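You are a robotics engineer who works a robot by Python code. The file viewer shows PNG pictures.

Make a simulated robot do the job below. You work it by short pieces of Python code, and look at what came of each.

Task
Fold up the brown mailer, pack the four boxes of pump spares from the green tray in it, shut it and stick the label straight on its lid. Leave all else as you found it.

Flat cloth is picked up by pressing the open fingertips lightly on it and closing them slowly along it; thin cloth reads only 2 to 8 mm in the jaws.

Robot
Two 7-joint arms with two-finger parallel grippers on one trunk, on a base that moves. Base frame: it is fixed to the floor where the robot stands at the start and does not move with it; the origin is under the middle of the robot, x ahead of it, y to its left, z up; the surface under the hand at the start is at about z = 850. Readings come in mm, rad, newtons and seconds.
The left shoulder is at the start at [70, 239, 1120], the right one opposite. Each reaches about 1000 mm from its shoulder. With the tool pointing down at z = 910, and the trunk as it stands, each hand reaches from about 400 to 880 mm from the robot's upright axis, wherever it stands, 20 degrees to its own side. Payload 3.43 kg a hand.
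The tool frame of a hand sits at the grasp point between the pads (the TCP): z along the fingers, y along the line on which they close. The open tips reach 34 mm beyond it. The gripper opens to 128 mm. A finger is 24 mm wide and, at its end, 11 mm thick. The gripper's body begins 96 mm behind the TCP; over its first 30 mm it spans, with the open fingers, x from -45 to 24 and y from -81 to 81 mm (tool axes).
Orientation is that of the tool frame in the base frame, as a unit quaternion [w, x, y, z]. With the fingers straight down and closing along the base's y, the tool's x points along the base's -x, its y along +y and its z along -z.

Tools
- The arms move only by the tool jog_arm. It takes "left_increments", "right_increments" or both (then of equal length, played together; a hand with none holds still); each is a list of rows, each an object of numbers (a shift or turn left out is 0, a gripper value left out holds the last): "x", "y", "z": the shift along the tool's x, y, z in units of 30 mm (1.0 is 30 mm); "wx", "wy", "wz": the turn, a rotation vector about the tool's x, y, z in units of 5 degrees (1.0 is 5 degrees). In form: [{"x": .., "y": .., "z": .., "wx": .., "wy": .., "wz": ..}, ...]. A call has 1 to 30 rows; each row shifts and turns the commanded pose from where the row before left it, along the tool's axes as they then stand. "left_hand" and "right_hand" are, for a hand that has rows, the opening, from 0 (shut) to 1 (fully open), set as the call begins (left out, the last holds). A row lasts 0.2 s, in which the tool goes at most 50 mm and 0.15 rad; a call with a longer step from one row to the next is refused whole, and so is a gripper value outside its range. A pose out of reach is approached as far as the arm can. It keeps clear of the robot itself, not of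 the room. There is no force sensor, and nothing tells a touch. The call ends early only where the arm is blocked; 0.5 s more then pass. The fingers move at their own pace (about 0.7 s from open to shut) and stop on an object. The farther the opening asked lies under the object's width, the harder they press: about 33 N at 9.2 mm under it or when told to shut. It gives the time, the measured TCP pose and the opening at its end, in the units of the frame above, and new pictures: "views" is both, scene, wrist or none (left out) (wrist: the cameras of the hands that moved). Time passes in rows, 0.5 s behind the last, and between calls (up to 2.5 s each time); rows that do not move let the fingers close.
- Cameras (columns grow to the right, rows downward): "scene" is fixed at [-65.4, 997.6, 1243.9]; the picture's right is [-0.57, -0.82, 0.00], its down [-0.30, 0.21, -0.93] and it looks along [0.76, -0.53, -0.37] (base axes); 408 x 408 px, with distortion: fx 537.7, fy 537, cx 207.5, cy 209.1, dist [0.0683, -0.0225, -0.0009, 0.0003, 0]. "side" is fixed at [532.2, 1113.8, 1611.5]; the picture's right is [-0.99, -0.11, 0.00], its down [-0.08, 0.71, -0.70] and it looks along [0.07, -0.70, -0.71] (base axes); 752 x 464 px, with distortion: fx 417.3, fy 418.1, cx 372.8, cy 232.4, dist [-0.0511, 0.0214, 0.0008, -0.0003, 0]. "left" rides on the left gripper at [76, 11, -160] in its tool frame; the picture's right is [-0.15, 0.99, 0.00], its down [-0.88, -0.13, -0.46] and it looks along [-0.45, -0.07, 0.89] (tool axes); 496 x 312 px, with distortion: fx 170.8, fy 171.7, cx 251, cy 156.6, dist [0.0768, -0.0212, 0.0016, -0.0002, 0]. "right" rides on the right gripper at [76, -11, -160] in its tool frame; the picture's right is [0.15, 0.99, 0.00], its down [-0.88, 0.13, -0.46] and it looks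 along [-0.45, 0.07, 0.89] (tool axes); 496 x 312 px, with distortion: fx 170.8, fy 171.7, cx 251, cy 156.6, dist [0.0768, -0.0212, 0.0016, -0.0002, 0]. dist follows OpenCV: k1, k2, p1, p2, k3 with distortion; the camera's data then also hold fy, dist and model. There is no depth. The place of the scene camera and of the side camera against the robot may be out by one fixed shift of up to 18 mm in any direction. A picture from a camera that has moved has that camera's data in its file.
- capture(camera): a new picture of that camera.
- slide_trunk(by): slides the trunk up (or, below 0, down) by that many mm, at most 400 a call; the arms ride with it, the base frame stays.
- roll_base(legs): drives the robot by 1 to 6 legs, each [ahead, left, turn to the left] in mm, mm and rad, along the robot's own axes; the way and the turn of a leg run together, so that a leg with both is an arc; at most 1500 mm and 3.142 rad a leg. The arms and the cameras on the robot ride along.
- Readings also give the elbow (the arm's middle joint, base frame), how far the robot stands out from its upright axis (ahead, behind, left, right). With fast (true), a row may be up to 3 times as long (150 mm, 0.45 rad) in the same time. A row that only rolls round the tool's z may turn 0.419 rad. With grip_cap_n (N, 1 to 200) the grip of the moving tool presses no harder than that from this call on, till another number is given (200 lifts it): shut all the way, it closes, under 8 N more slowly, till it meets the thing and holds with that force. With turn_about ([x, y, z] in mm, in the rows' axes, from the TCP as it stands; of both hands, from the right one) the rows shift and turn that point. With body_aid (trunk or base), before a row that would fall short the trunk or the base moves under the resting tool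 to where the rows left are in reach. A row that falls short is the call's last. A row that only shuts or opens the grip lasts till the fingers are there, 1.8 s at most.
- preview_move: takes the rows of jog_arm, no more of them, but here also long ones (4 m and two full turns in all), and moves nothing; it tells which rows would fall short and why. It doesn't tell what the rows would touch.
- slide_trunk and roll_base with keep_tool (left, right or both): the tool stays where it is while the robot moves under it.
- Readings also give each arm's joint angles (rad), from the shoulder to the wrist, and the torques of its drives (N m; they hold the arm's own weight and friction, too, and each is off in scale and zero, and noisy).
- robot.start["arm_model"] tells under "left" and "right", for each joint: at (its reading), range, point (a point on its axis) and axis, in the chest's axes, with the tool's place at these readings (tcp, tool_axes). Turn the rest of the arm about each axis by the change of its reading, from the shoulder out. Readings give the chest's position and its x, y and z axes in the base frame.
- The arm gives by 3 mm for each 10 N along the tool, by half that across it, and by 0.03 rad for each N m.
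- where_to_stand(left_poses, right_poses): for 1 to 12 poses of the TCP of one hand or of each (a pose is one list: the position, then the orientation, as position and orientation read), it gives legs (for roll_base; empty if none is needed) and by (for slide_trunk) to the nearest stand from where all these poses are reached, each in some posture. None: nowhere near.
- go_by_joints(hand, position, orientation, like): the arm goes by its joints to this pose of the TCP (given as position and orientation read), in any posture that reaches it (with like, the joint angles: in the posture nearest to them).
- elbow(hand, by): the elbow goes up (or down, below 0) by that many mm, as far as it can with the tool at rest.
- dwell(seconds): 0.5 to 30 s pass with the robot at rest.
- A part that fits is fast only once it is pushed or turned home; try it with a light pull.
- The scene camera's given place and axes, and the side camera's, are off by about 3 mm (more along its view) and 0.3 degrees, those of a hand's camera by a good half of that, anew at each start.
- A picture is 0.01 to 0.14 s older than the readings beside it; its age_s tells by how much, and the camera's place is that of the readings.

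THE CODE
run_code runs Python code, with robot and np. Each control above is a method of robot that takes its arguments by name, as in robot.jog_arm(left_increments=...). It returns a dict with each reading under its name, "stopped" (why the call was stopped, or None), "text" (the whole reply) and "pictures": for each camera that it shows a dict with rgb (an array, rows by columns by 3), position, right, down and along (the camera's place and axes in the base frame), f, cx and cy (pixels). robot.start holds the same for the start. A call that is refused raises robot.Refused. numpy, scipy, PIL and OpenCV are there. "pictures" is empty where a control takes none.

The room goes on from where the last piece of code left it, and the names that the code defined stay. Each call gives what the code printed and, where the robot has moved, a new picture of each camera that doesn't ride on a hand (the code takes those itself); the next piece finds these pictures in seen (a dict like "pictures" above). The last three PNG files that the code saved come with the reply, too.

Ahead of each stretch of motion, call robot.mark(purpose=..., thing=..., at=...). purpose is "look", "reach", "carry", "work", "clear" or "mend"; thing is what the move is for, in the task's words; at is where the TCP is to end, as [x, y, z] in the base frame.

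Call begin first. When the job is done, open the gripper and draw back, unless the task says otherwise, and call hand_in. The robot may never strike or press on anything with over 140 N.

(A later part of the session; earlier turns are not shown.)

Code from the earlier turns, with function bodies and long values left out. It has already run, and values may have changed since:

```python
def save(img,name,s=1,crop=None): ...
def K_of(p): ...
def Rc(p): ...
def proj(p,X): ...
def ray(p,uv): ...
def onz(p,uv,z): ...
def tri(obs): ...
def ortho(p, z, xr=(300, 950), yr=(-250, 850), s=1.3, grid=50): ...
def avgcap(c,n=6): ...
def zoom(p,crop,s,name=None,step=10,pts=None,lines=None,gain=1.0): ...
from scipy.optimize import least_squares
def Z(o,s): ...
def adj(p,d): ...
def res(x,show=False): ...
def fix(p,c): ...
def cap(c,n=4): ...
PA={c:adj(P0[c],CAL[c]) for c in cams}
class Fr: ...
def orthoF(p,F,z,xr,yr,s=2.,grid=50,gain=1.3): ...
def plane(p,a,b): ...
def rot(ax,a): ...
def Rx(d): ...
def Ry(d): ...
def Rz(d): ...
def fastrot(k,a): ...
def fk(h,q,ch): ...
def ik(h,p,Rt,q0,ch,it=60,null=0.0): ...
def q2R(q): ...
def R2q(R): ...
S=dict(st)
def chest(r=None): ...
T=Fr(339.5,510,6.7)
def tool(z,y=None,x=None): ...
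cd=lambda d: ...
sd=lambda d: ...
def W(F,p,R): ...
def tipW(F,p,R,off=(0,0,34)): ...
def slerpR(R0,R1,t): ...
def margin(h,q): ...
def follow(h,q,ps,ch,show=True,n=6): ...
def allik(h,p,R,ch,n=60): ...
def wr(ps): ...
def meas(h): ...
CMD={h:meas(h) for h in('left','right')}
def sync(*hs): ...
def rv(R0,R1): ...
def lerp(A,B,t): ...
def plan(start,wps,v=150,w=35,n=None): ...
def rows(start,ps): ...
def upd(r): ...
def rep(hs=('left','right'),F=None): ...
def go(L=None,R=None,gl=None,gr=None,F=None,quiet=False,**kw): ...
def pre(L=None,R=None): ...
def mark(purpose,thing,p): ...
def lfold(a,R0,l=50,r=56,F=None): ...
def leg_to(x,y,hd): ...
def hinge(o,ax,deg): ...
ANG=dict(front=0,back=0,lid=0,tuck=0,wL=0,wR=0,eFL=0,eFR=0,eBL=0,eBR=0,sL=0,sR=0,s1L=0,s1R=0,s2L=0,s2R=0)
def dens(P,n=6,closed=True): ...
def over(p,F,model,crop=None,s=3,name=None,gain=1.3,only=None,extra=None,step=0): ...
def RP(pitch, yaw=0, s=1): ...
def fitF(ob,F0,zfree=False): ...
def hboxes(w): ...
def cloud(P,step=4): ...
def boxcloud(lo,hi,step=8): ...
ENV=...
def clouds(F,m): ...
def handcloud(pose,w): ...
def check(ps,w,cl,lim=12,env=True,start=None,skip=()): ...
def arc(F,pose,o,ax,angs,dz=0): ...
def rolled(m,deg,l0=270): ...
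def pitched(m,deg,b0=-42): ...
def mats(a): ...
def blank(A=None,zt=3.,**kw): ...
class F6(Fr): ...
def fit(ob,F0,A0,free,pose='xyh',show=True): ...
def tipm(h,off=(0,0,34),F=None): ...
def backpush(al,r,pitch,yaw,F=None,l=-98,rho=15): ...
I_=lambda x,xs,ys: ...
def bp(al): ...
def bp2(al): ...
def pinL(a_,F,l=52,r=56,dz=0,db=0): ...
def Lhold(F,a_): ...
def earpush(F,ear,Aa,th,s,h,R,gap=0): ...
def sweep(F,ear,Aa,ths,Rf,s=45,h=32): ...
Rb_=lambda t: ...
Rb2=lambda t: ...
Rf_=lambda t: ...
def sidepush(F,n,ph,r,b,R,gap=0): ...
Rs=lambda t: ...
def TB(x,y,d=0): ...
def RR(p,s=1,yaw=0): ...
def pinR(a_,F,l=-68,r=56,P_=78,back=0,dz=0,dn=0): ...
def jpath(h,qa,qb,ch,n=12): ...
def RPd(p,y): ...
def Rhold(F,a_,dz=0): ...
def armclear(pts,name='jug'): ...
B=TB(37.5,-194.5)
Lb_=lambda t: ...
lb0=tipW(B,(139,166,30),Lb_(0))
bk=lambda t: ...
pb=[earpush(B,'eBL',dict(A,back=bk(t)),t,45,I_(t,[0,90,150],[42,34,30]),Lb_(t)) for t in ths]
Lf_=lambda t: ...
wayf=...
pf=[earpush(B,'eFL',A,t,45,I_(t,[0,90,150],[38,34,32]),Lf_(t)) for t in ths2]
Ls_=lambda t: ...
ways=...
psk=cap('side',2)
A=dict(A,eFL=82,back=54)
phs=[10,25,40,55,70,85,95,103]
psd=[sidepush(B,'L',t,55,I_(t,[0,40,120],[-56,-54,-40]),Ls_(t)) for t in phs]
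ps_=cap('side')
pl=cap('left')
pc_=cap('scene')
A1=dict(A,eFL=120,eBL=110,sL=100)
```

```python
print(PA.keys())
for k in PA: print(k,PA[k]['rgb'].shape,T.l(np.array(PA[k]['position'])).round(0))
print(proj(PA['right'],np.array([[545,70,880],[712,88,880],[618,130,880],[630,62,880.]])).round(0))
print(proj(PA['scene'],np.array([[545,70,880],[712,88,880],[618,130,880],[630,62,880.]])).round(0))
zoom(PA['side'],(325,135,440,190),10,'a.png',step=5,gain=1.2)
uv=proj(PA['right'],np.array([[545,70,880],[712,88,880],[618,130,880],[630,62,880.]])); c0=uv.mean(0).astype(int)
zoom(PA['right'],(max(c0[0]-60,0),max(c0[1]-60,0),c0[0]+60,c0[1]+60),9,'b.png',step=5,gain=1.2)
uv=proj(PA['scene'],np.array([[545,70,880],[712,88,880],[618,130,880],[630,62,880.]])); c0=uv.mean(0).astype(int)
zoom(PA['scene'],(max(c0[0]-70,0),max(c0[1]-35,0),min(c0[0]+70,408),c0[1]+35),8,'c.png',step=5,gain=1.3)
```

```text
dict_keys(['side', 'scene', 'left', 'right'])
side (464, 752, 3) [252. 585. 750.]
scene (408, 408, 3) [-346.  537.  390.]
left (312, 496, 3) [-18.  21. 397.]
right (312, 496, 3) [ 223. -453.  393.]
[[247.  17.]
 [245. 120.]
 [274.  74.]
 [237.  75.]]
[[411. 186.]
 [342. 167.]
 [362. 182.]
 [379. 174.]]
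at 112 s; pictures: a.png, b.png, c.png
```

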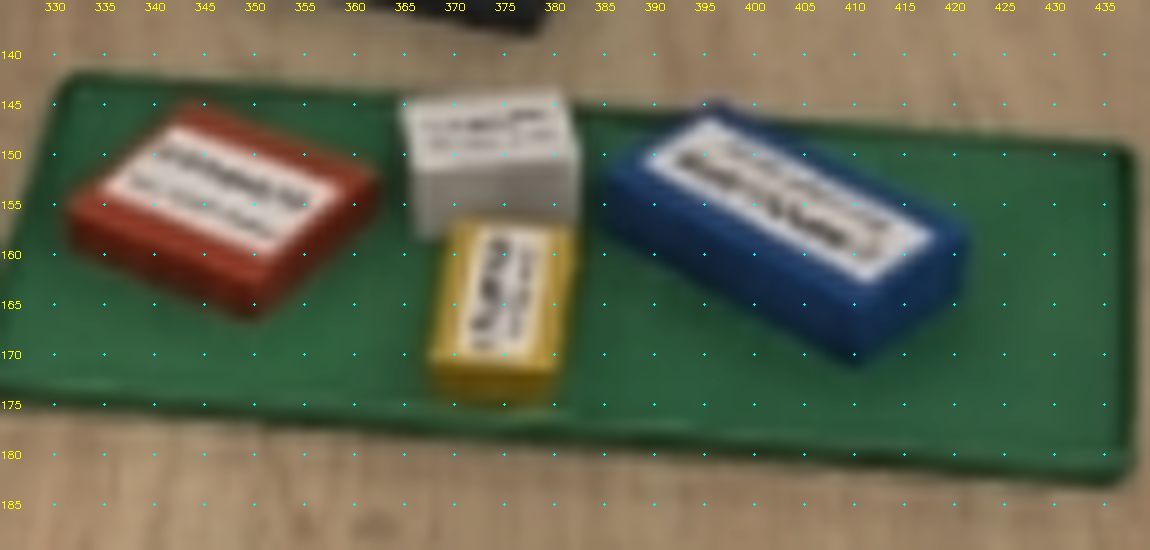

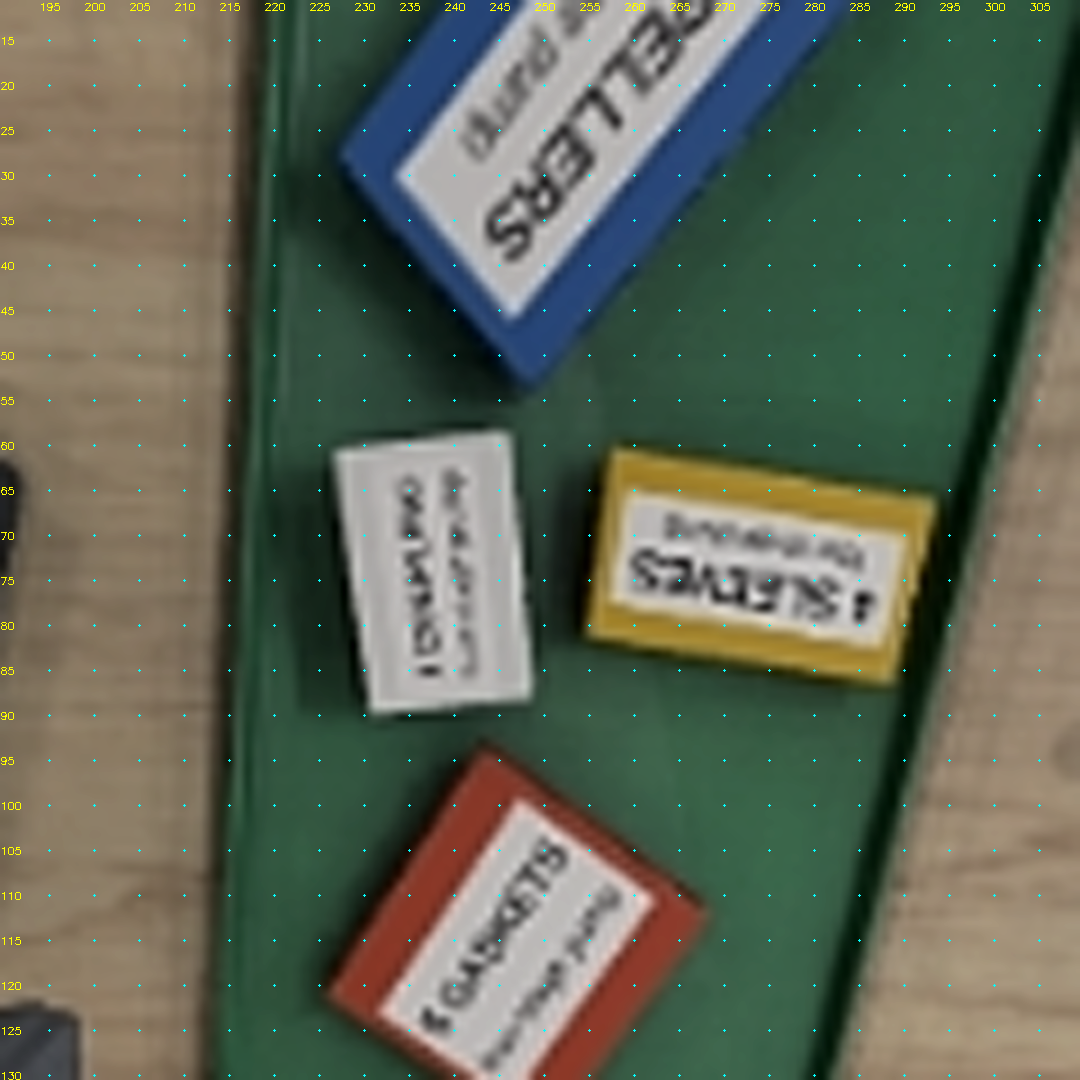

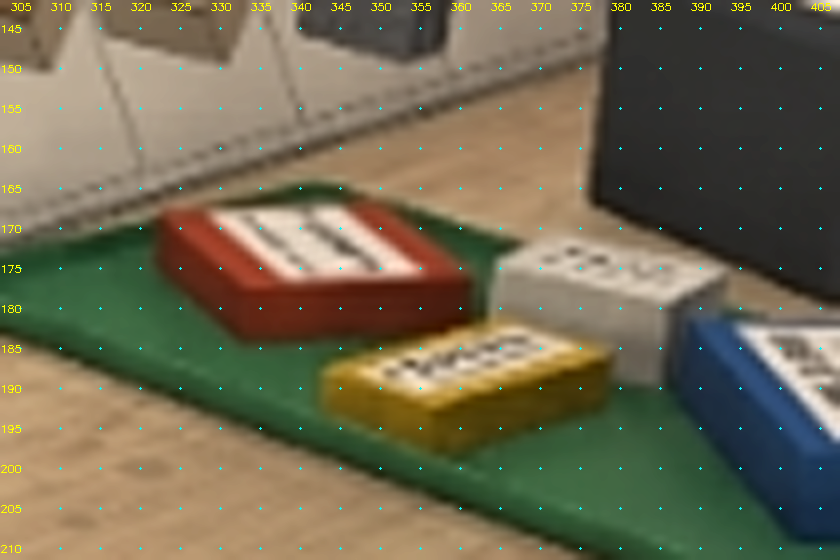

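```python
S_,R_,C_=PA['side'],PA['right'],PA['scene']
IO={'blue':([(S_,(385,151.5),1),(S_,(396,144.3),1),(S_,(421.5,157.3),1),(S_,(411,165),1),(S_,(410.5,171.3),0),(S_,(385,157.3),0),(R_,(249,53.5),1),(R_,(227,27.5),1),(C_,(388,181),1),(C_,(387,190.5),0),(C_,(404,199.5),1),(C_,(403.5,208.7),0)],[153,-461,-45,110,55,32]),
'red':([(S_,(331,155),1),(S_,(343.5,144.3),1),(S_,(363,152.3),1),(S_,(349.5,162.3),1),(S_,(349.5,166.7),0),(R_,(243.5,93),1),(R_,(268,112),1),(R_,(225.5,121),1),(C_,(322,168),1),(C_,(333.5,176.7),1),(C_,(361.5,175),1),(C_,(333.5,184.3),0)],[321,-462,-35,75,65,25]),
'white':([(R_,(226.5,60.5),1),(R_,(246,58.3),1),(R_,(248.7,88),1),(R_,(230.7,90),1),(S_,(364.5,144.5),1),(S_,(380.7,143.5),1),(S_,(382.7,149.7),1),(S_,(365.7,151.2),1),(S_,(366,158.5),0),(C_,(364,175),1),(C_,(384.5,179),1),(C_,(393.5,175),1),(C_,(384.5,189.5),0)],[236,-479,8,55,35,35]),
'yellow':([(R_,(257.5,60.2),1),(R_,(293.3,65.8),1),(R_,(288.5,86.7),1),(R_,(254.5,81.2),1),(S_,(370,156.3),1),(S_,(382,156.7),1),(S_,(380,171.7),1),(S_,(367.5,171.2),1),(S_,(379.5,175.3),0),(C_,(342.7,187.3),1),(C_,(358,192),1),(C_,(379,185.7),1),(C_,(358,198.5),0)],[232,-410,85,68,38,22])}
def cub(x,top): # x: cx,cy,yaw,L,W,ztop,zbot (table frame)
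    return np.array([np.array([x[0],x[1],x[5] if top else x[6]])+Rz(x[2])@[a*x[3]/2,b*x[4]/2,0] for a,b in((1,1),(1,-1),(-1,-1),(-1,1))])
IT={}
for n_,(ob,x0) in IO.items():
    def f(x):
        out=[]
        for p_,uv,top in ob:
            d_=proj(p_,T.w(cub(x,top)))-uv; out.append(d_[np.argmin((d_**2).sum(1))]*(1 if p_ is R_ else .6))
        return np.concatenate(out)
    s_=least_squares(f,np.r_[x0,3.],loss='soft_l1'); IT[n_]=s_.x
    print(n_,s_.x.round(1),'res',np.abs(s_.fun).max().round(1)); print(cub(s_.x,1)[:,:2].round(0).tolist())
```

```text
blue [ 147.7 -443.3  -42.1   99.2   51.6   27.3    6.8] res 0.7
[[202.0, -457.0], [167.0, -496.0], [94.0, -429.0], [128.0, -391.0]]
red [ 316.7 -459.4  -33.8   70.2   64.4   21.4    5.2] res 0.5
[[364.0, -452.0], [328.0, -506.0], [270.0, -467.0], [305.0, -413.0]]
white [ 236.6 -477.     7.2   49.4   36.    29.8    6. ] res 0.9
[[259.0, -456.0], [263.0, -492.0], [214.0, -498.0], [210.0, -462.0]]
yellow [ 232.9 -408.8   84.    68.9   36.2   19.6    6. ] res 1.0
[[218.0, -373.0], [255.0, -376.0], [247.0, -445.0], [211.0, -441.0]]
at 112 s; pictures: none, as the robot has not moved
```

```python
def itemcloud(x):
    c_=boxcloud(np.array([-x[3]/2,-x[4]/2,5]),np.array([x[3]/2,x[4]/2,x[5]]),6)
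    return T.w(c_@Rz(x[2]).T+[x[0],x[1],0])
ENV.pop('items',None)
for n_,x in IT.items(): ENV[n_]=itemcloud(x)
Bt=TB(88,-190)
def RB(nu,yaw=0): return Rz(yaw)@tool([cd(nu),0,-sd(nu)],x=[0,0,-1])
def bar(F,b,z,nu,l=120): return tipW(F,(b,l,z),RB(nu),off=(12,0,34))
def corner(al): return (mats(dict(ANG,back=al,eBL=84))['eBL']@[147,165,1.5,1])[:3]
A=dict(A,sL=49)
L2=tipW(B,(-56,154,55),RPd(9,40))
Lw=[(tipW(B,(-66,160,66),RPd(10,48)),dict(v=45,w=40,r=6)),(tipW(Bt,(-95,146,124),RPd(14,68)),dict(v=130,w=40,r=30)),(bar(Bt,20,116,15),dict(v=170,w=40,r=30)),(bar(Bt,97,97,15),dict(v=140,w=40))]
trL=plan(CMD['left'],[(L2,dict(v=80,w=30,r=8))]+Lw)
trR=[CMD['right']]*2+plan(CMD['right'],[Rhold(Bt,89,dz=-1.5)],v=75,w=25)
print(len(trL),len(trR))
for i,p_ in enumerate(trL):
    f_=np.linalg.norm(trR[min(i,len(trR)-1)][0]-CMD['right'][0])/np.linalg.norm(trR[-1][0]-CMD['right'][0])
    o=B.o+(Bt.o-B.o)*f_; Fi=Fr(o[0],o[1],B.deg)
    cl=clouds(Fi,blank(A,front=68+21*f_)); cl['R']=handcloud(trR[min(i,len(trR)-1)],3)
    print(i,Fi.l(p_[0]+p_[1]@[0,0,34]).round(0),round(f_,2),end=' '); check([p_],0,cl,lim=15)
desc=[]
for al in (54,62,70,76,82,87):
    c_=corner(al); nu=I_(al,[54,70,80,87],[15,13,9,1.6]); ov=I_(al,[54,87],[18,15]); press=I_(al,[54,76,87],[3,2.5,1.5])
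    p_=bar(Bt,c_[0]+ov,c_[2]-ov*np.tan(np.radians(nu))-press,nu); desc.append(p_)
    cl=clouds(Bt,blank(A,front=89,back=al)); cl['R']=handcloud(trR[-1],3)
    print(al,c_.round(1),Bt.l(p_[0]+p_[1]@[12,0,34]).round(1),end=' '); check([p_],0,cl,lim=12)
o_=follow('left',np.array(S['left_joint angles']),[L2]+[w_[0] for w_ in Lw]+desc[::5],chest())
pre(L=trL,R=trR)
```

```text
14 8
0 [-45. 124.  57.] 0.0 close: {'tip+/eFL': (0.8, 0), 'tip-/eFL': (-2.9, 0), 'tip+/sL': (0.2, 0), 'fin+/sL': (-7.2, 0), 'tip-/sL': (4.9, 0), 'fin-/sL': (0.1, 0), 'tip+/s1L': (8.1, 0), 'fin+/s1L': (-8.3, 0), 'tip-/s1L': (14.9, 0), 'fin-/s1L': (6.1, 0), 'tip+/s2L': (14.8, 0), 'fin+/s2L': (-7.2, 0), 'fin-/s2L': (9.8, 0)}
1 [-51. 139.  56.] 0.0 close: {'tip-/eFL': (9.5, 0), 'tip+/sL': (-4.9, 0), 'fin+/sL': (-0.1, 0), 'tip-/sL': (-3.6, 0), 'fin-/sL': (-1.3, 0), 'tip+/s1L': (-4.6, 0), 'fin+/s1L': (-4.7, 0), 'tip-/s1L': (1.4, 0), 'fin-/s1L': (1.6, 0), 'tip+/s2L': (0.2, 0), 'fin+/s2L': (-5.9, 0), 'tip-/s2L': (6.9, 0), 'fin-/s2L': (5.1, 0)}
2 [-61. 152.  56.] 0.09 close: {'tip+/sL': (-5.0, 0), 'tip-/sL': (-5.0, 0), 'tip+/s1L': (-5.3, 0), 'fin+/s1L': (12.0, 0), 'tip-/s1L': (1.5, 0), 'fin-/s1L': (13.1, 0), 'tip+/s2L': (-5.3, 0), 'fin+/s2L': (5.0, 0), 'tip-/s2L': (5.3, 0), 'fin-/s2L': (11.5, 0)}
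3 [-77. 156.  61.] 0.3 close: {'tip+/sL': (-4.7, 0), 'tip-/sL': (2.4, 0), 'tip+/s1L': (0.3, 0), 'tip-/s1L': (11.3, 0), 'tip+/s2L': (4.4, 0)}
4 [-88. 156.  74.] 0.5 close: {'tip+/sL': (7.3, 0), 'tip+/s1L': (10.4, 0), 'tip+/s2L': (12.6, 0)}
5 [-90. 151.  97.] 0.7 close: {}
6 [-86. 146. 117.] 0.91 close: {}
7 [-62. 139. 125.] 1.0 close: {}
8 [-30. 132. 126.] 1.0 close: {}
9 [  3. 125. 127.] 1.0 close: {}
10 [ 33. 121. 124.] 1.0 close: {}
11 [ 61. 120. 118.] 1.0 close: {}
12 [ 88. 120. 112.] 1.0 close: {'tip+/eBL': (14.2, 0), 'tip-/eBL': (14.3, 0), 'hous/s2L': (13.8, 0)}
13 [100. 120. 109.] 1.0 close: {'cam/front': (13.8, 0), 'tip+/eBL': (14.4, 0), 'tip-/eBL': (14.6, 0), 'cam/eFL': (13.1, 0), 'rail/s2L': (14.6, 0), 'hous/s2L': (11.8, 0)}
54 [ 78.9 121.6  86.9] [ 96.9 120.   79.1] close: {'cam/front': (9.2, 0), 'tip+/eBL': (-2.3, 0), 'fin+/eBL': (-0.8, 0), 'tip-/eBL': (0.4, 0), 'fin-/eBL': (4.2, 0), 'cam/eFL': (8.5, 0), 'rail/s2L': (2.9, 0), 'hous/s2L': (0.8, 0)}
62 [ 67.  121.6  86.4] [ 84.3 120.   79.3] close: {'tip+/eBL': (-2.0, 0), 'fin+/eBL': (1.8, 0), 'tip-/eBL': (-0.1, 0), 'fin-/eBL': (4.5, 0), 'rail/s2L': (2.2, 0), 'hous/s2L': (-0.7, 0)}
70 [ 55.3 121.6  84.2] [ 71.8 120.   77.8] close: {'tip+/eBL': (-1.9, 0), 'fin+/eBL': (4.6, 0), 'tip-/eBL': (-0.5, 0), 'fin-/eBL': (6.2, 0), 'rail/s2L': (-0.3, 0), 'hous/s2L': (8.6, 0)}
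76 [ 46.8 121.6  81.6] [ 62.8 120.   76.1] close: {'tip+/eBL': (-1.8, 0), 'fin+/eBL': (6.2, 0), 'tip-/eBL': (-0.4, 0), 'fin-/eBL': (7.6, 0), 'rail/s2L': (-3.2, 0)}
82 [ 38.5 121.6  78. ] [ 54.  120.   74.2] close: {'rail/front': (0.9, 0), 'tip+/eBL': (-1.8, 0), 'fin+/eBL': (7.9, 0), 'tip-/eBL': (-0.4, 0), 'fin-/eBL': (9.0, 0), 'fin+/eFL': (11.4, 0), 'fin-/eFL': (11.5, 0), 'rail/eFL': (3.0, 0), 'rail/s2L': (2.3, 0)}
87 [ 32.  121.6  74.4] [ 47.  120.   72.5] close: {'fin+/front': (3.5, 0), 'fin-/front': (-1.1, 0), 'rail/front': (6.6, 0), 'tip+/eBL': (-1.5, 0), 'fin+/eBL': (8.5, 0), 'tip-/eBL': (-0.1, 0), 'fin-/eBL': (9.6, 0), 'fin+/eFL': (1.6, 0), 'fin-/eFL': (1.0, 0), 'rail/eFL': (5.4, 0), 'rail/sL': (8.2, 0), 'rail/s1L': (10.2, 0), 'rail/s2L': (10.2, 0)}
  left 0.0 0.54 [-0.08  0.74 -0.69  1.98  2.13 -0.08 -1.65] elbow [-431.  386.  180.]
  left 0.0 0.43 [-0.03  0.82 -0.88  2.09  2.06  0.25 -1.55] elbow [-419.  407.  200.]
  left 0.0 0.19 [ 0.24  0.75 -1.23  2.33  2.38  1.01 -1.84] elbow [-341.  380.  188.]
  left 0.0 0.22 [ 0.36  0.37 -1.12  2.06  2.43  1.34 -1.93] elbow [-271.  239.  133.]
  left 0.0 0.38 [ 0.4   0.3  -0.99  1.84  2.48  1.15 -1.95] elbow [-252.  213.  134.]
  left 0.0 0.39 [ 0.35  0.27 -0.94  1.8   2.44  1.08 -1.95] elbow [-270.  202.  123.]
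  left 0.0 0.5 [ 0.21  0.29 -0.99  1.76  1.97  1.   -1.65] elbow [-326.  208.  105.]
preview: every row is in reach
at 112 s; pictures: scene, side
```

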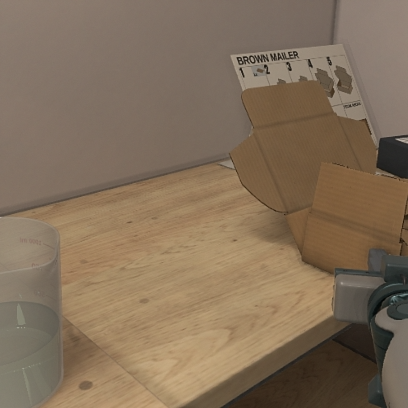

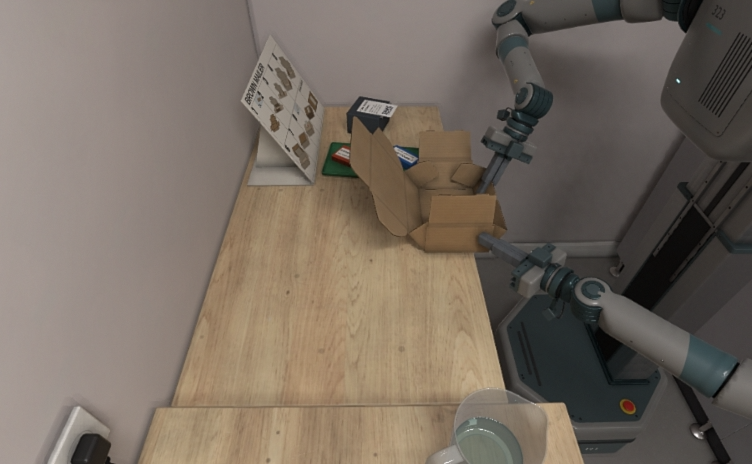

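```python
Lw=[(tipW(B,(-66,160,66),RPd(10,48)),dict(v=45,w=40,r=6)),(tipW(Bt,(-95,146,124),RPd(15,68)),dict(v=130,w=40,r=30)),(bar(Bt,20,116,18,119),dict(v=170,w=40,r=30)),(bar(Bt,97,95,18,119),dict(v=140,w=40))]
trL=plan(CMD['left'],[(L2,dict(v=80,w=30,r=8))]+Lw)
mark('reach','left ears of the brown mailer',trL[-1])
go(L=trL,R=trR,F=Bt)
ps_=cap('side'); pl=cap('left'); pr=cap('right'); pc_=cap('scene')
A=dict(A,front=89)
over(ps_,Bt,blank(A),crop=(320,110,550,340),s=4,name='a.png')
over(pl,Bt,blank(A),s=2,name='b.png')
over(pr,Bt,blank(A),s=2,name='c.png')
```

```text
t 116.4 rows 15
left tcp [ 68.1 116.5 117.8] dev [-0.3 -2.5  0.9] [-0.  -0.2 -0.1] grip 0.0 q [ 0.3   0.21 -0.82  1.87  2.52  1.1  -2.14] elbow [-282.  186.  110.]
right tcp [-78.8 -68.   56.9] dev [-0.6 -0.   0.9] [-0.2 -0.1  0.4] grip 2.4 q [ 1.23  0.72 -1.75  1.95  1.23 -1.03 -0.3 ] elbow [-112. -623.  387.]
at 116 s; pictures: scene, side, a.png, b.png, c.png
```

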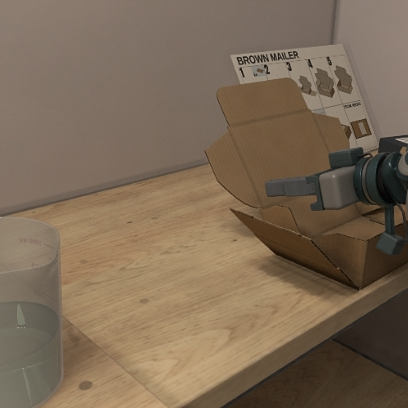

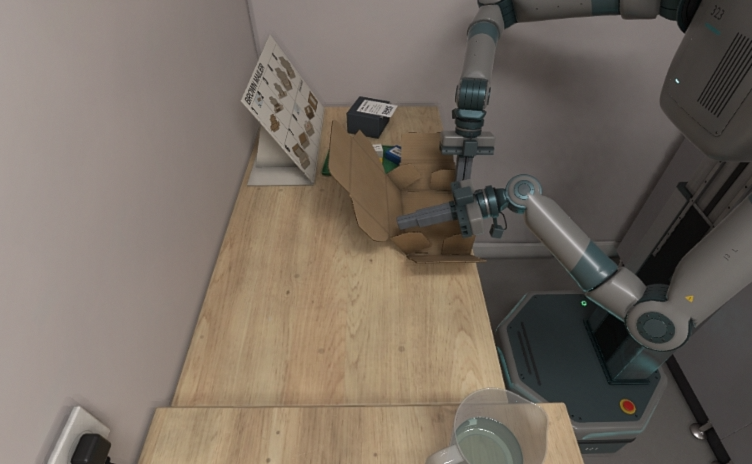

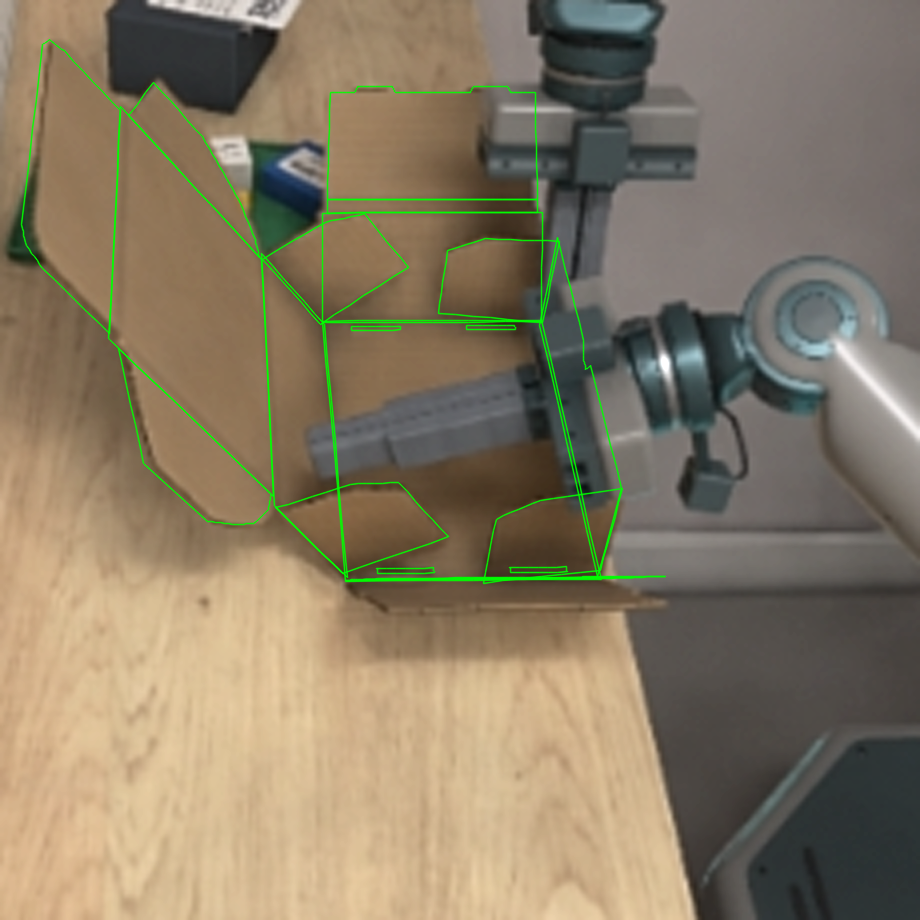

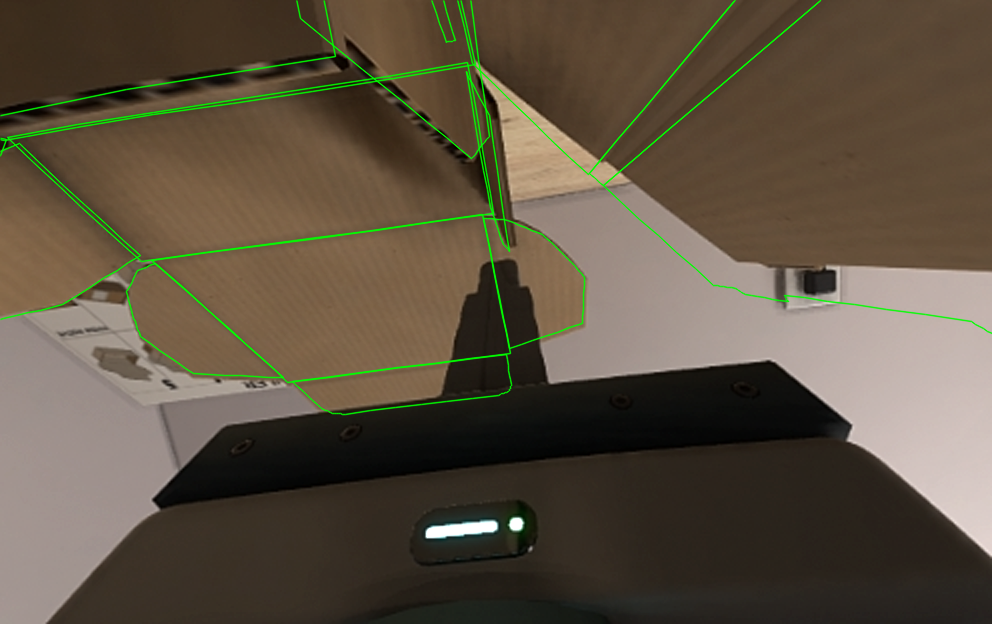

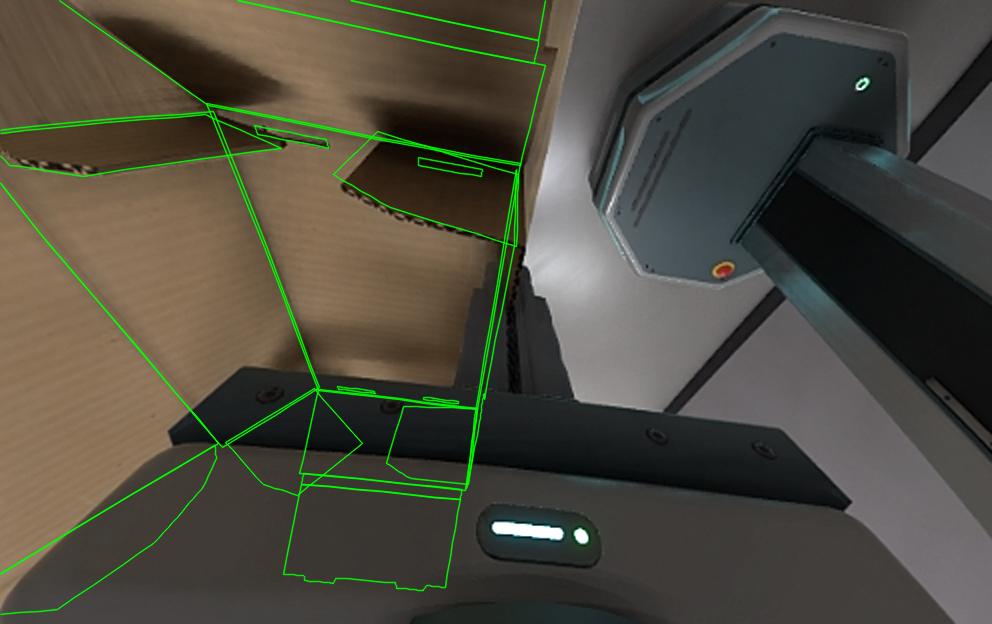

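```python
B=Bt; A=dict(A,sL=44,back=54.5)
def barOn(F,al,tb,nu,press,l=123):
    M=mats(dict(ANG,back=al,eBL=84))['eBL']; P_=dens(np.array([[150,116.5,1.5],[147,165,1.5],[135,189,1.5]]))
    P_=(np.c_[P_,np.ones(len(P_))]@M.T)[:,:3]; P_=P_[P_[:,0]<=tb]
    z=(P_[:,2]-(tb-P_[:,0])*np.tan(np.radians(nu))).max()
    return bar(F,tb,z-press,nu,l)
steps=[(54.5,96,18,3.8),(62,84.5,18,3.5),(70,72,17,3.2),(76,63,15,3),(82,54,13,2.6),(86,48.5,11,2.2)]
desc=[barOn(B,*s_) for s_ in steps]
for s_,p_ in zip(steps,desc):
    cl=clouds(B,blank(A,back=s_[0])); print(s_,B.l(p_[0]+p_[1]@[12,0,34]).round(1),end=' '); check([p_],0,cl,lim=8)
mark('work','back wall of the brown mailer',desc[3])
go(L=plan(CMD['left'],[(desc[0],dict(v=40,r=2))]+[(p_,dict(v=30)) for p_ in desc[1:4]]),F=B); rep(('right',),B)
ps_=cap('side'); pl=cap('left'); pr=cap('right'); pc_=cap('scene')
A1=dict(A,back=76)
over(ps_,B,blank(A1),crop=(320,100,550,330),s=4,name='a.png')
over(pl,B,blank(A1),s=2,name='b.png')
over(pc_,B,blank(A1),crop=(190,50,408,310),s=3,name='c.png')
```

```text
(54.5, 96, 18, 3.8) [ 96.  123.   77.3] close: {'tip+/eBL': (-0.9, 0), 'fin+/eBL': (-0.5, 0), 'tip-/eBL': (-2.0, 0), 'fin-/eBL': (1.2, 0)}
(62, 84.5, 18, 3.5) [ 84.5 123.   77.2] close: {'tip+/eBL': (-0.0, 0), 'fin+/eBL': (2.2, 0), 'tip-/eBL': (-2.3, 0), 'fin-/eBL': (2.5, 0)}
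(70, 72, 17, 3.2) [ 72.  123.   76.1] close: {'tip+/eBL': (0.3, 0), 'fin+/eBL': (5.3, 0), 'tip-/eBL': (-3.0, 0), 'fin-/eBL': (5.4, 0)}
(76, 63, 15, 3) [ 63.  123.   75.5] close: {'tip+/eBL': (0.8, 0), 'tip-/eBL': (-2.7, 0)}
(82, 54, 13, 2.6) [ 54.  123.   73.1] close: {'tip+/eBL': (1.0, 0), 'tip-/eBL': (-2.9, 0), 'rail/s2L': (5.5, 0)}
(86, 48.5, 11, 2.2) [ 48.5 123.   71.5] close: {'tip+/eBL': (1.1, 0), 'tip-/eBL': (-2.8, 0)}
t 118.6 rows 9
left tcp [ 33.8 122.3  99.5] dev [ 0.6 -0.7  3.6] [-0.1 -0.2  0.2] grip 0.0 q [ 0.21  0.24 -0.84  1.88  2.37  1.04 -2.05] elbow [-322.  189.  104.]
right tcp [-79.4 -68.8  56. ] dev [-1.2 -0.8  0. ] [-0.2 -0.2  0. ] grip 2.4 q [ 1.23  0.72 -1.75  1.95  1.22 -1.03 -0.29] elbow [-110. -624.  388.]
at 119 s; pictures: scene, side, a.png, b.png, c.png
```

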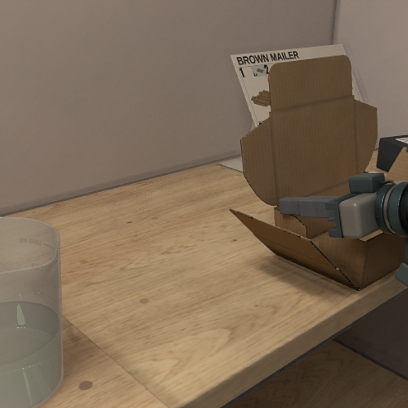

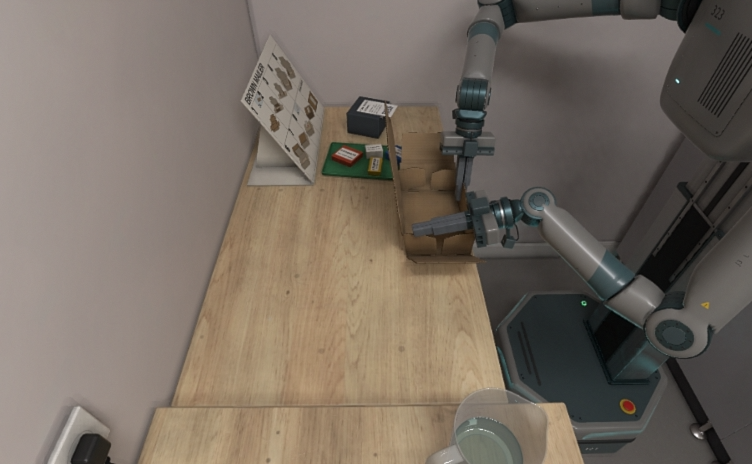

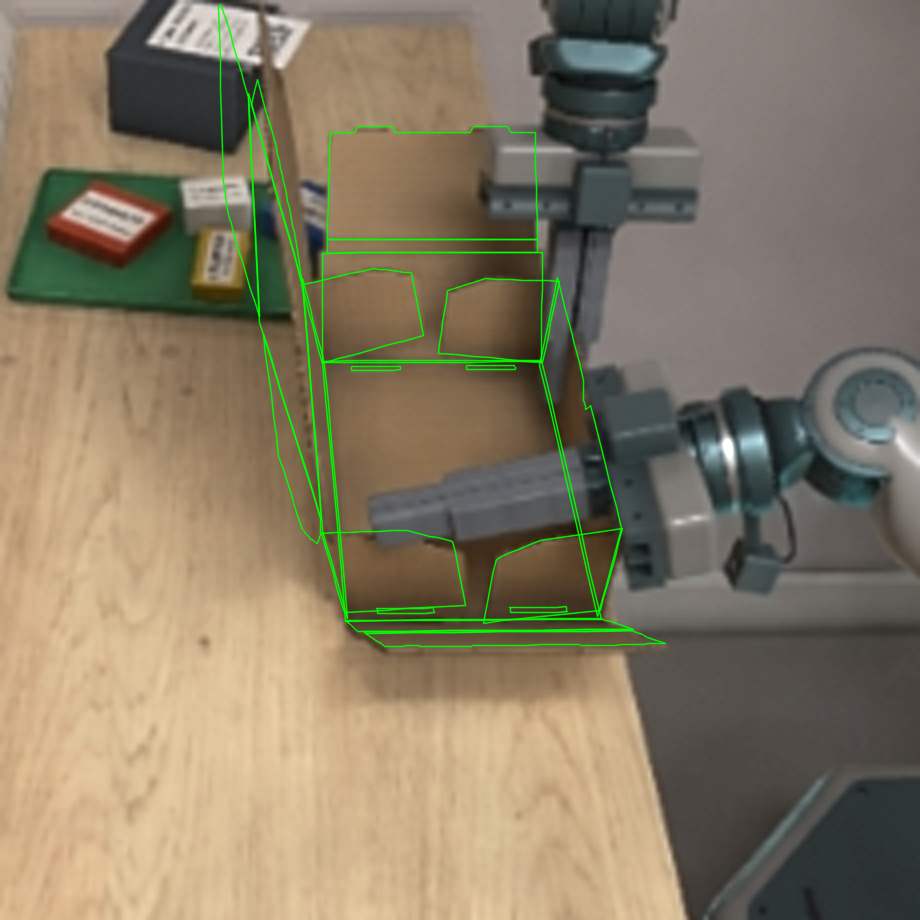

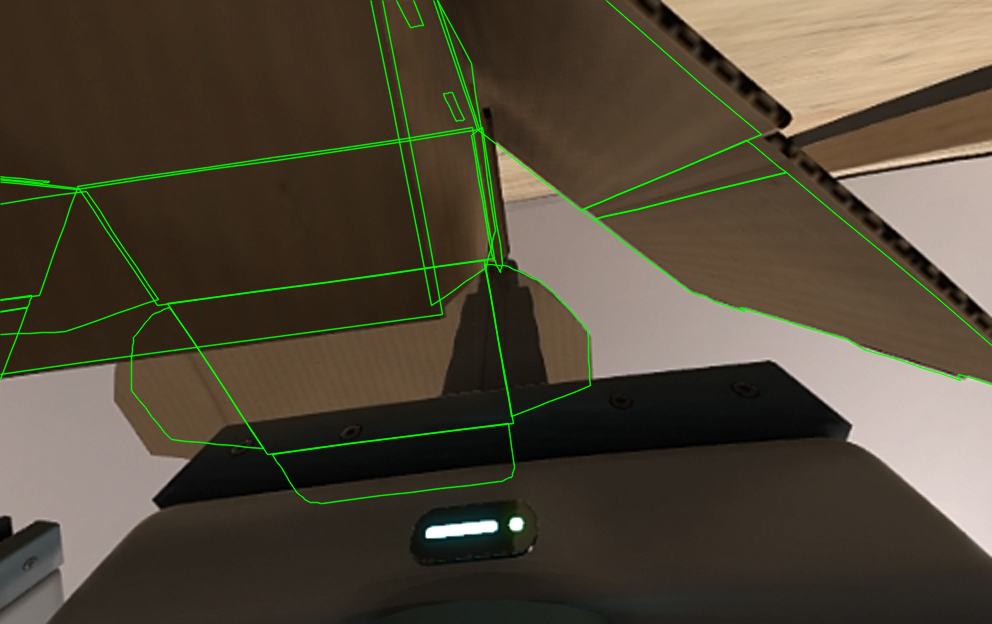

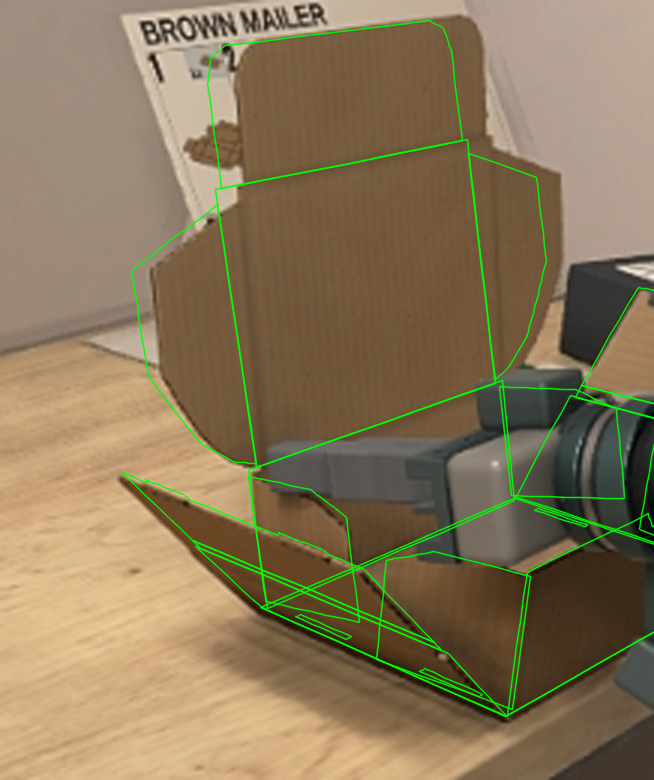

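```python
zoom(pc_,(225,50,408,300),4,'a.png',gain=1.4)
zoom(ps_,(375,95,500,275),6,'b.png',gain=1.3)
zoom(pl,(180,20,420,220),4,'c.png',gain=2.0,step=10)
```

```text
at 119 s; pictures: a.png, b.png, c.png
```

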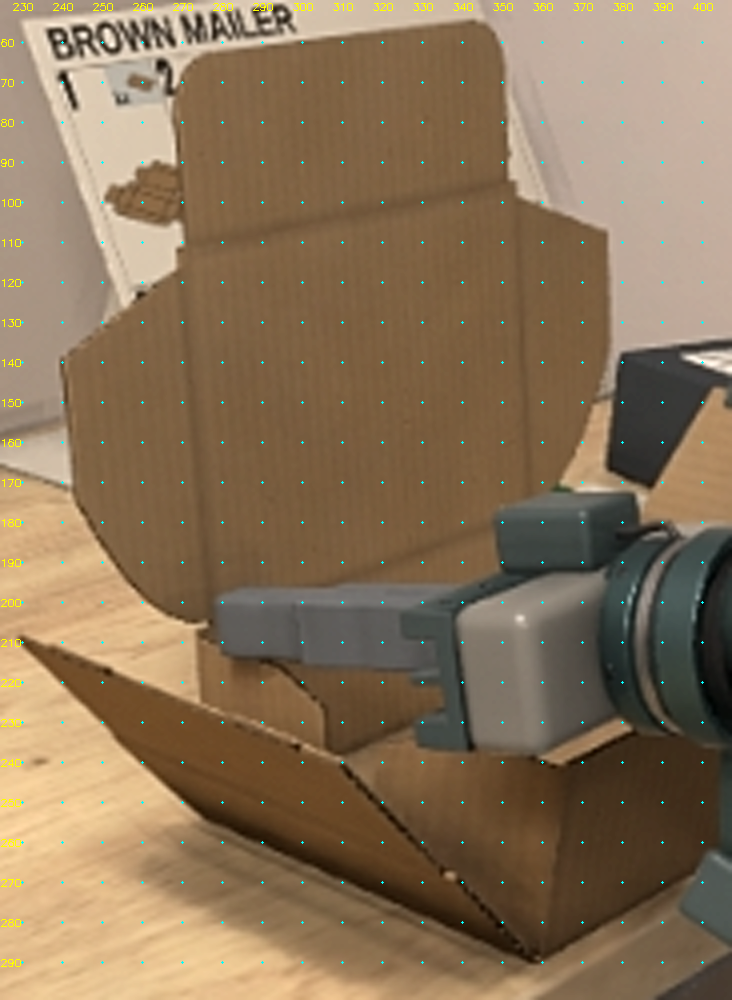

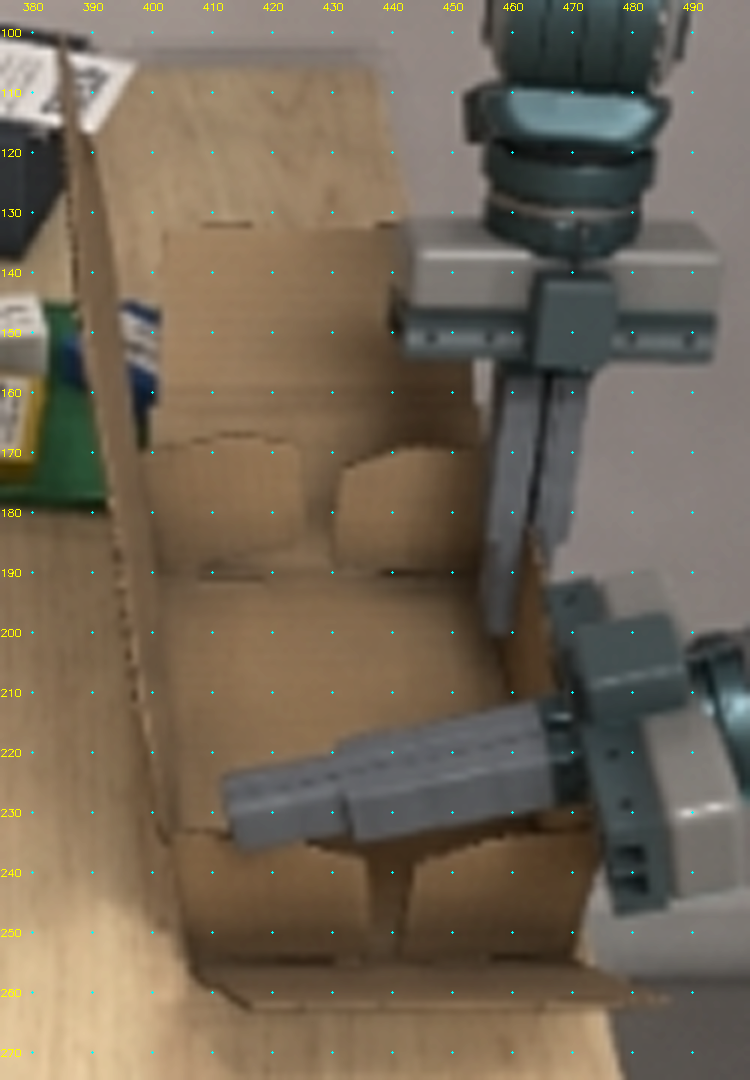

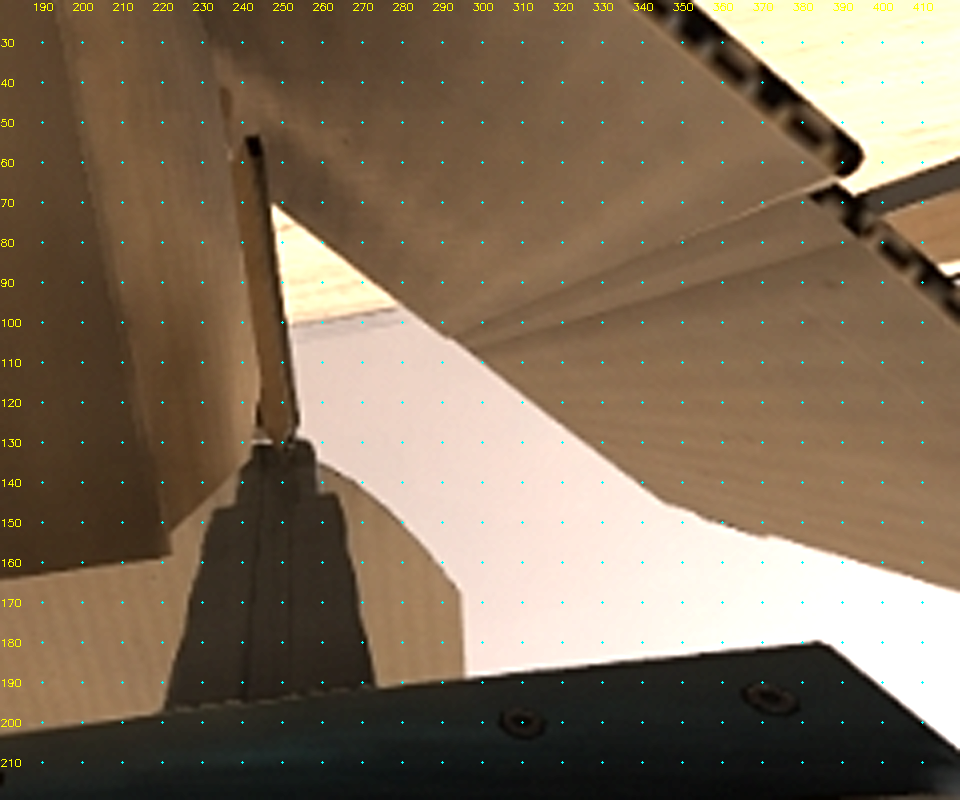

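```python
ob=[(pc_,(239.5,139),'wL',(271,177,0)),(pc_,(376,107.5),'wR',(271,-177,3)),(pc_,(269,111.5),'lid',(302,109.5,1.5)),(pc_,(353.3,94.8),'lid',(302,-109.5,3)),(pc_,(273.5,207),'back',(150,116.5,0)),
(pc_,(305,226),'eBL',(135,189,1.5)),(pc_,(365,241),'front',(-151,116.5,0)),(pc_,(359,290),'base',(-77,120,0)),(pc_,(275.5,254),'base',(76.5,121,0)),(pc_,(310,240),'s2L',(-71,278,1.5)),(pc_,(229,208.5),'s2L',(71,278,1.5)),
(ps_,(424.5,169),'eBR',(135,-189)),(ps_,(425.5,184),'eBR',(80,-189)),(ps_,(432,172),'eFR',(-135,-189)),(ps_,(430,188),'eFR',(-80,-189)),(ps_,(435.5,237.5),'eBL',(135,189,1.5)),(ps_,(443.5,238.5),'eFL',(-135,189,1.5)),(ps_,(413.5,191),'base',(40,-112)),(ps_,(402,133.3),'s2R',(71,-278)),(ps_,(474.5,233),'front',(-151,116.5,0)),
(pl,(243,54),'eBL',(80,189,1.5)),(pl,(295,167.5),'wL',(218,177,3)),(pl,(222,158),'front',(-152,116.5,1.5)),(pl,(392,60),'sL',(-76.5,195.5,1.5)),(pl,(345,145),'s2L',(71,278,3))]
Fx,A1=fit(ob,B,dict(A,back=78,lid=2),['back','lid','front','eBL','eFL','eBR','eFR','sL','sR'])
print(T.l(Fx.o))
```

```text
F6(T [  86.6 -189.2    0. ], yaw -0.14, pitch 0.00, roll 0.00) {'back': 80.1, 'lid': -0.8, 'front': 90.2, 'eBL': 81.3, 'eFL': 86.6, 'eBR': 81.1, 'eFR': 81.5, 'sL': 43.8, 'sR': 45.2} res [0.9 0.7 0.7 0.8 2.  1.5 1.6 1.  0.7 1.  0.3 0.5 0.7 0.4 0.4 0.4 0.5 1.
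 0.4 1.8 0.6 0.5 1.4 1.8 1.6]
[  86.6283529  -189.24083711    0.        ]
at 119 s; pictures: none, as the robot has not moved
```

```python
B=TB(86.8,-189.3,-0.1); A=dict(A,back=80,lid=-0.8,eBL=81,eFL=86,eBR=81,eFR=82,sL=44,sR=45)
d2=[barOn(B,83,53,12,2.2,122),barOn(B,85,46.5,8.5,2.2,121),bar(B,46.5,72.3,0,119.5)]
for p_ in d2:
    cl=clouds(B,blank(A,back=85,front=88)); print(B.l(p_[0]+p_[1]@[12,0,34]).round(1),end=' '); check([p_],0,cl,lim=8)
trL=plan(CMD['left'],[(d2[0],dict(v=30,w=12)),(d2[1],dict(v=25,w=12)),(d2[2],dict(v=20,w=11))])
trR=plan(CMD['right'],[Rhold(Bt,87.2,dz=-1.5)],n=4)
mark('work','back wall of the brown mailer',d2[-1])
go(L=trL,R=trR,F=B)
ps_=cap('side'); pl=cap('left'); pr=cap('right'); pc_=cap('scene')
A1=dict(A,back=86,front=88)
over(ps_,B,blank(A1),crop=(360,90,530,280),s=5,name='a.png')
over(pl,B,blank(A1),s=2,name='b.png',gain=1.8)
over(pc_,B,blank(A1),crop=(210,40,408,310),s=3,name='c.png')
```

```text
[ 53. 122.  73.] close: {'tip+/eBL': (0.3, 0), 'tip-/eBL': (-2.0, 0), 'rail/s2L': (5.7, 0)}
[ 46.5 121.   73. ] close: {'rail/front': (7.0, 0), 'tip+/eBL': (-1.3, 0), 'tip-/eBL': (-0.2, 0), 'rail/eFL': (7.2, 0)}
[ 46.5 119.5  72.3] close: {'fin+/front': (3.0, 0), 'fin-/front': (-4.7, 0), 'rail/front': (5.9, 0), 'tip+/eBL': (-3.1, 0), 'fin+/eBL': (6.4, 0), 'tip-/eBL': (1.3, 0), 'fin+/eFL': (0.9, 0), 'fin-/eFL': (-2.7, 0), 'rail/eFL': (4.5, 0)}
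t 120.8 rows 9
left tcp [ 12.6 117.7  88.5] dev [ 0.1 -1.8  4.2] [-0.2  0.9 -0. ] grip 0.0 q [ 0.12  0.23 -0.86  1.77  1.91  0.88 -1.71] elbow [-360.  187.   90.]
right tcp [-79.9 -67.8  56. ] dev [-1.2  1.1  0.1] [-0.1 -0.2  0.1] grip 2.4 q [ 1.22  0.72 -1.75  1.97  1.17 -1.02 -0.26] elbow [-114. -624.  386.]
at 121 s; pictures: scene, side, a.png, b.png, c.png
```

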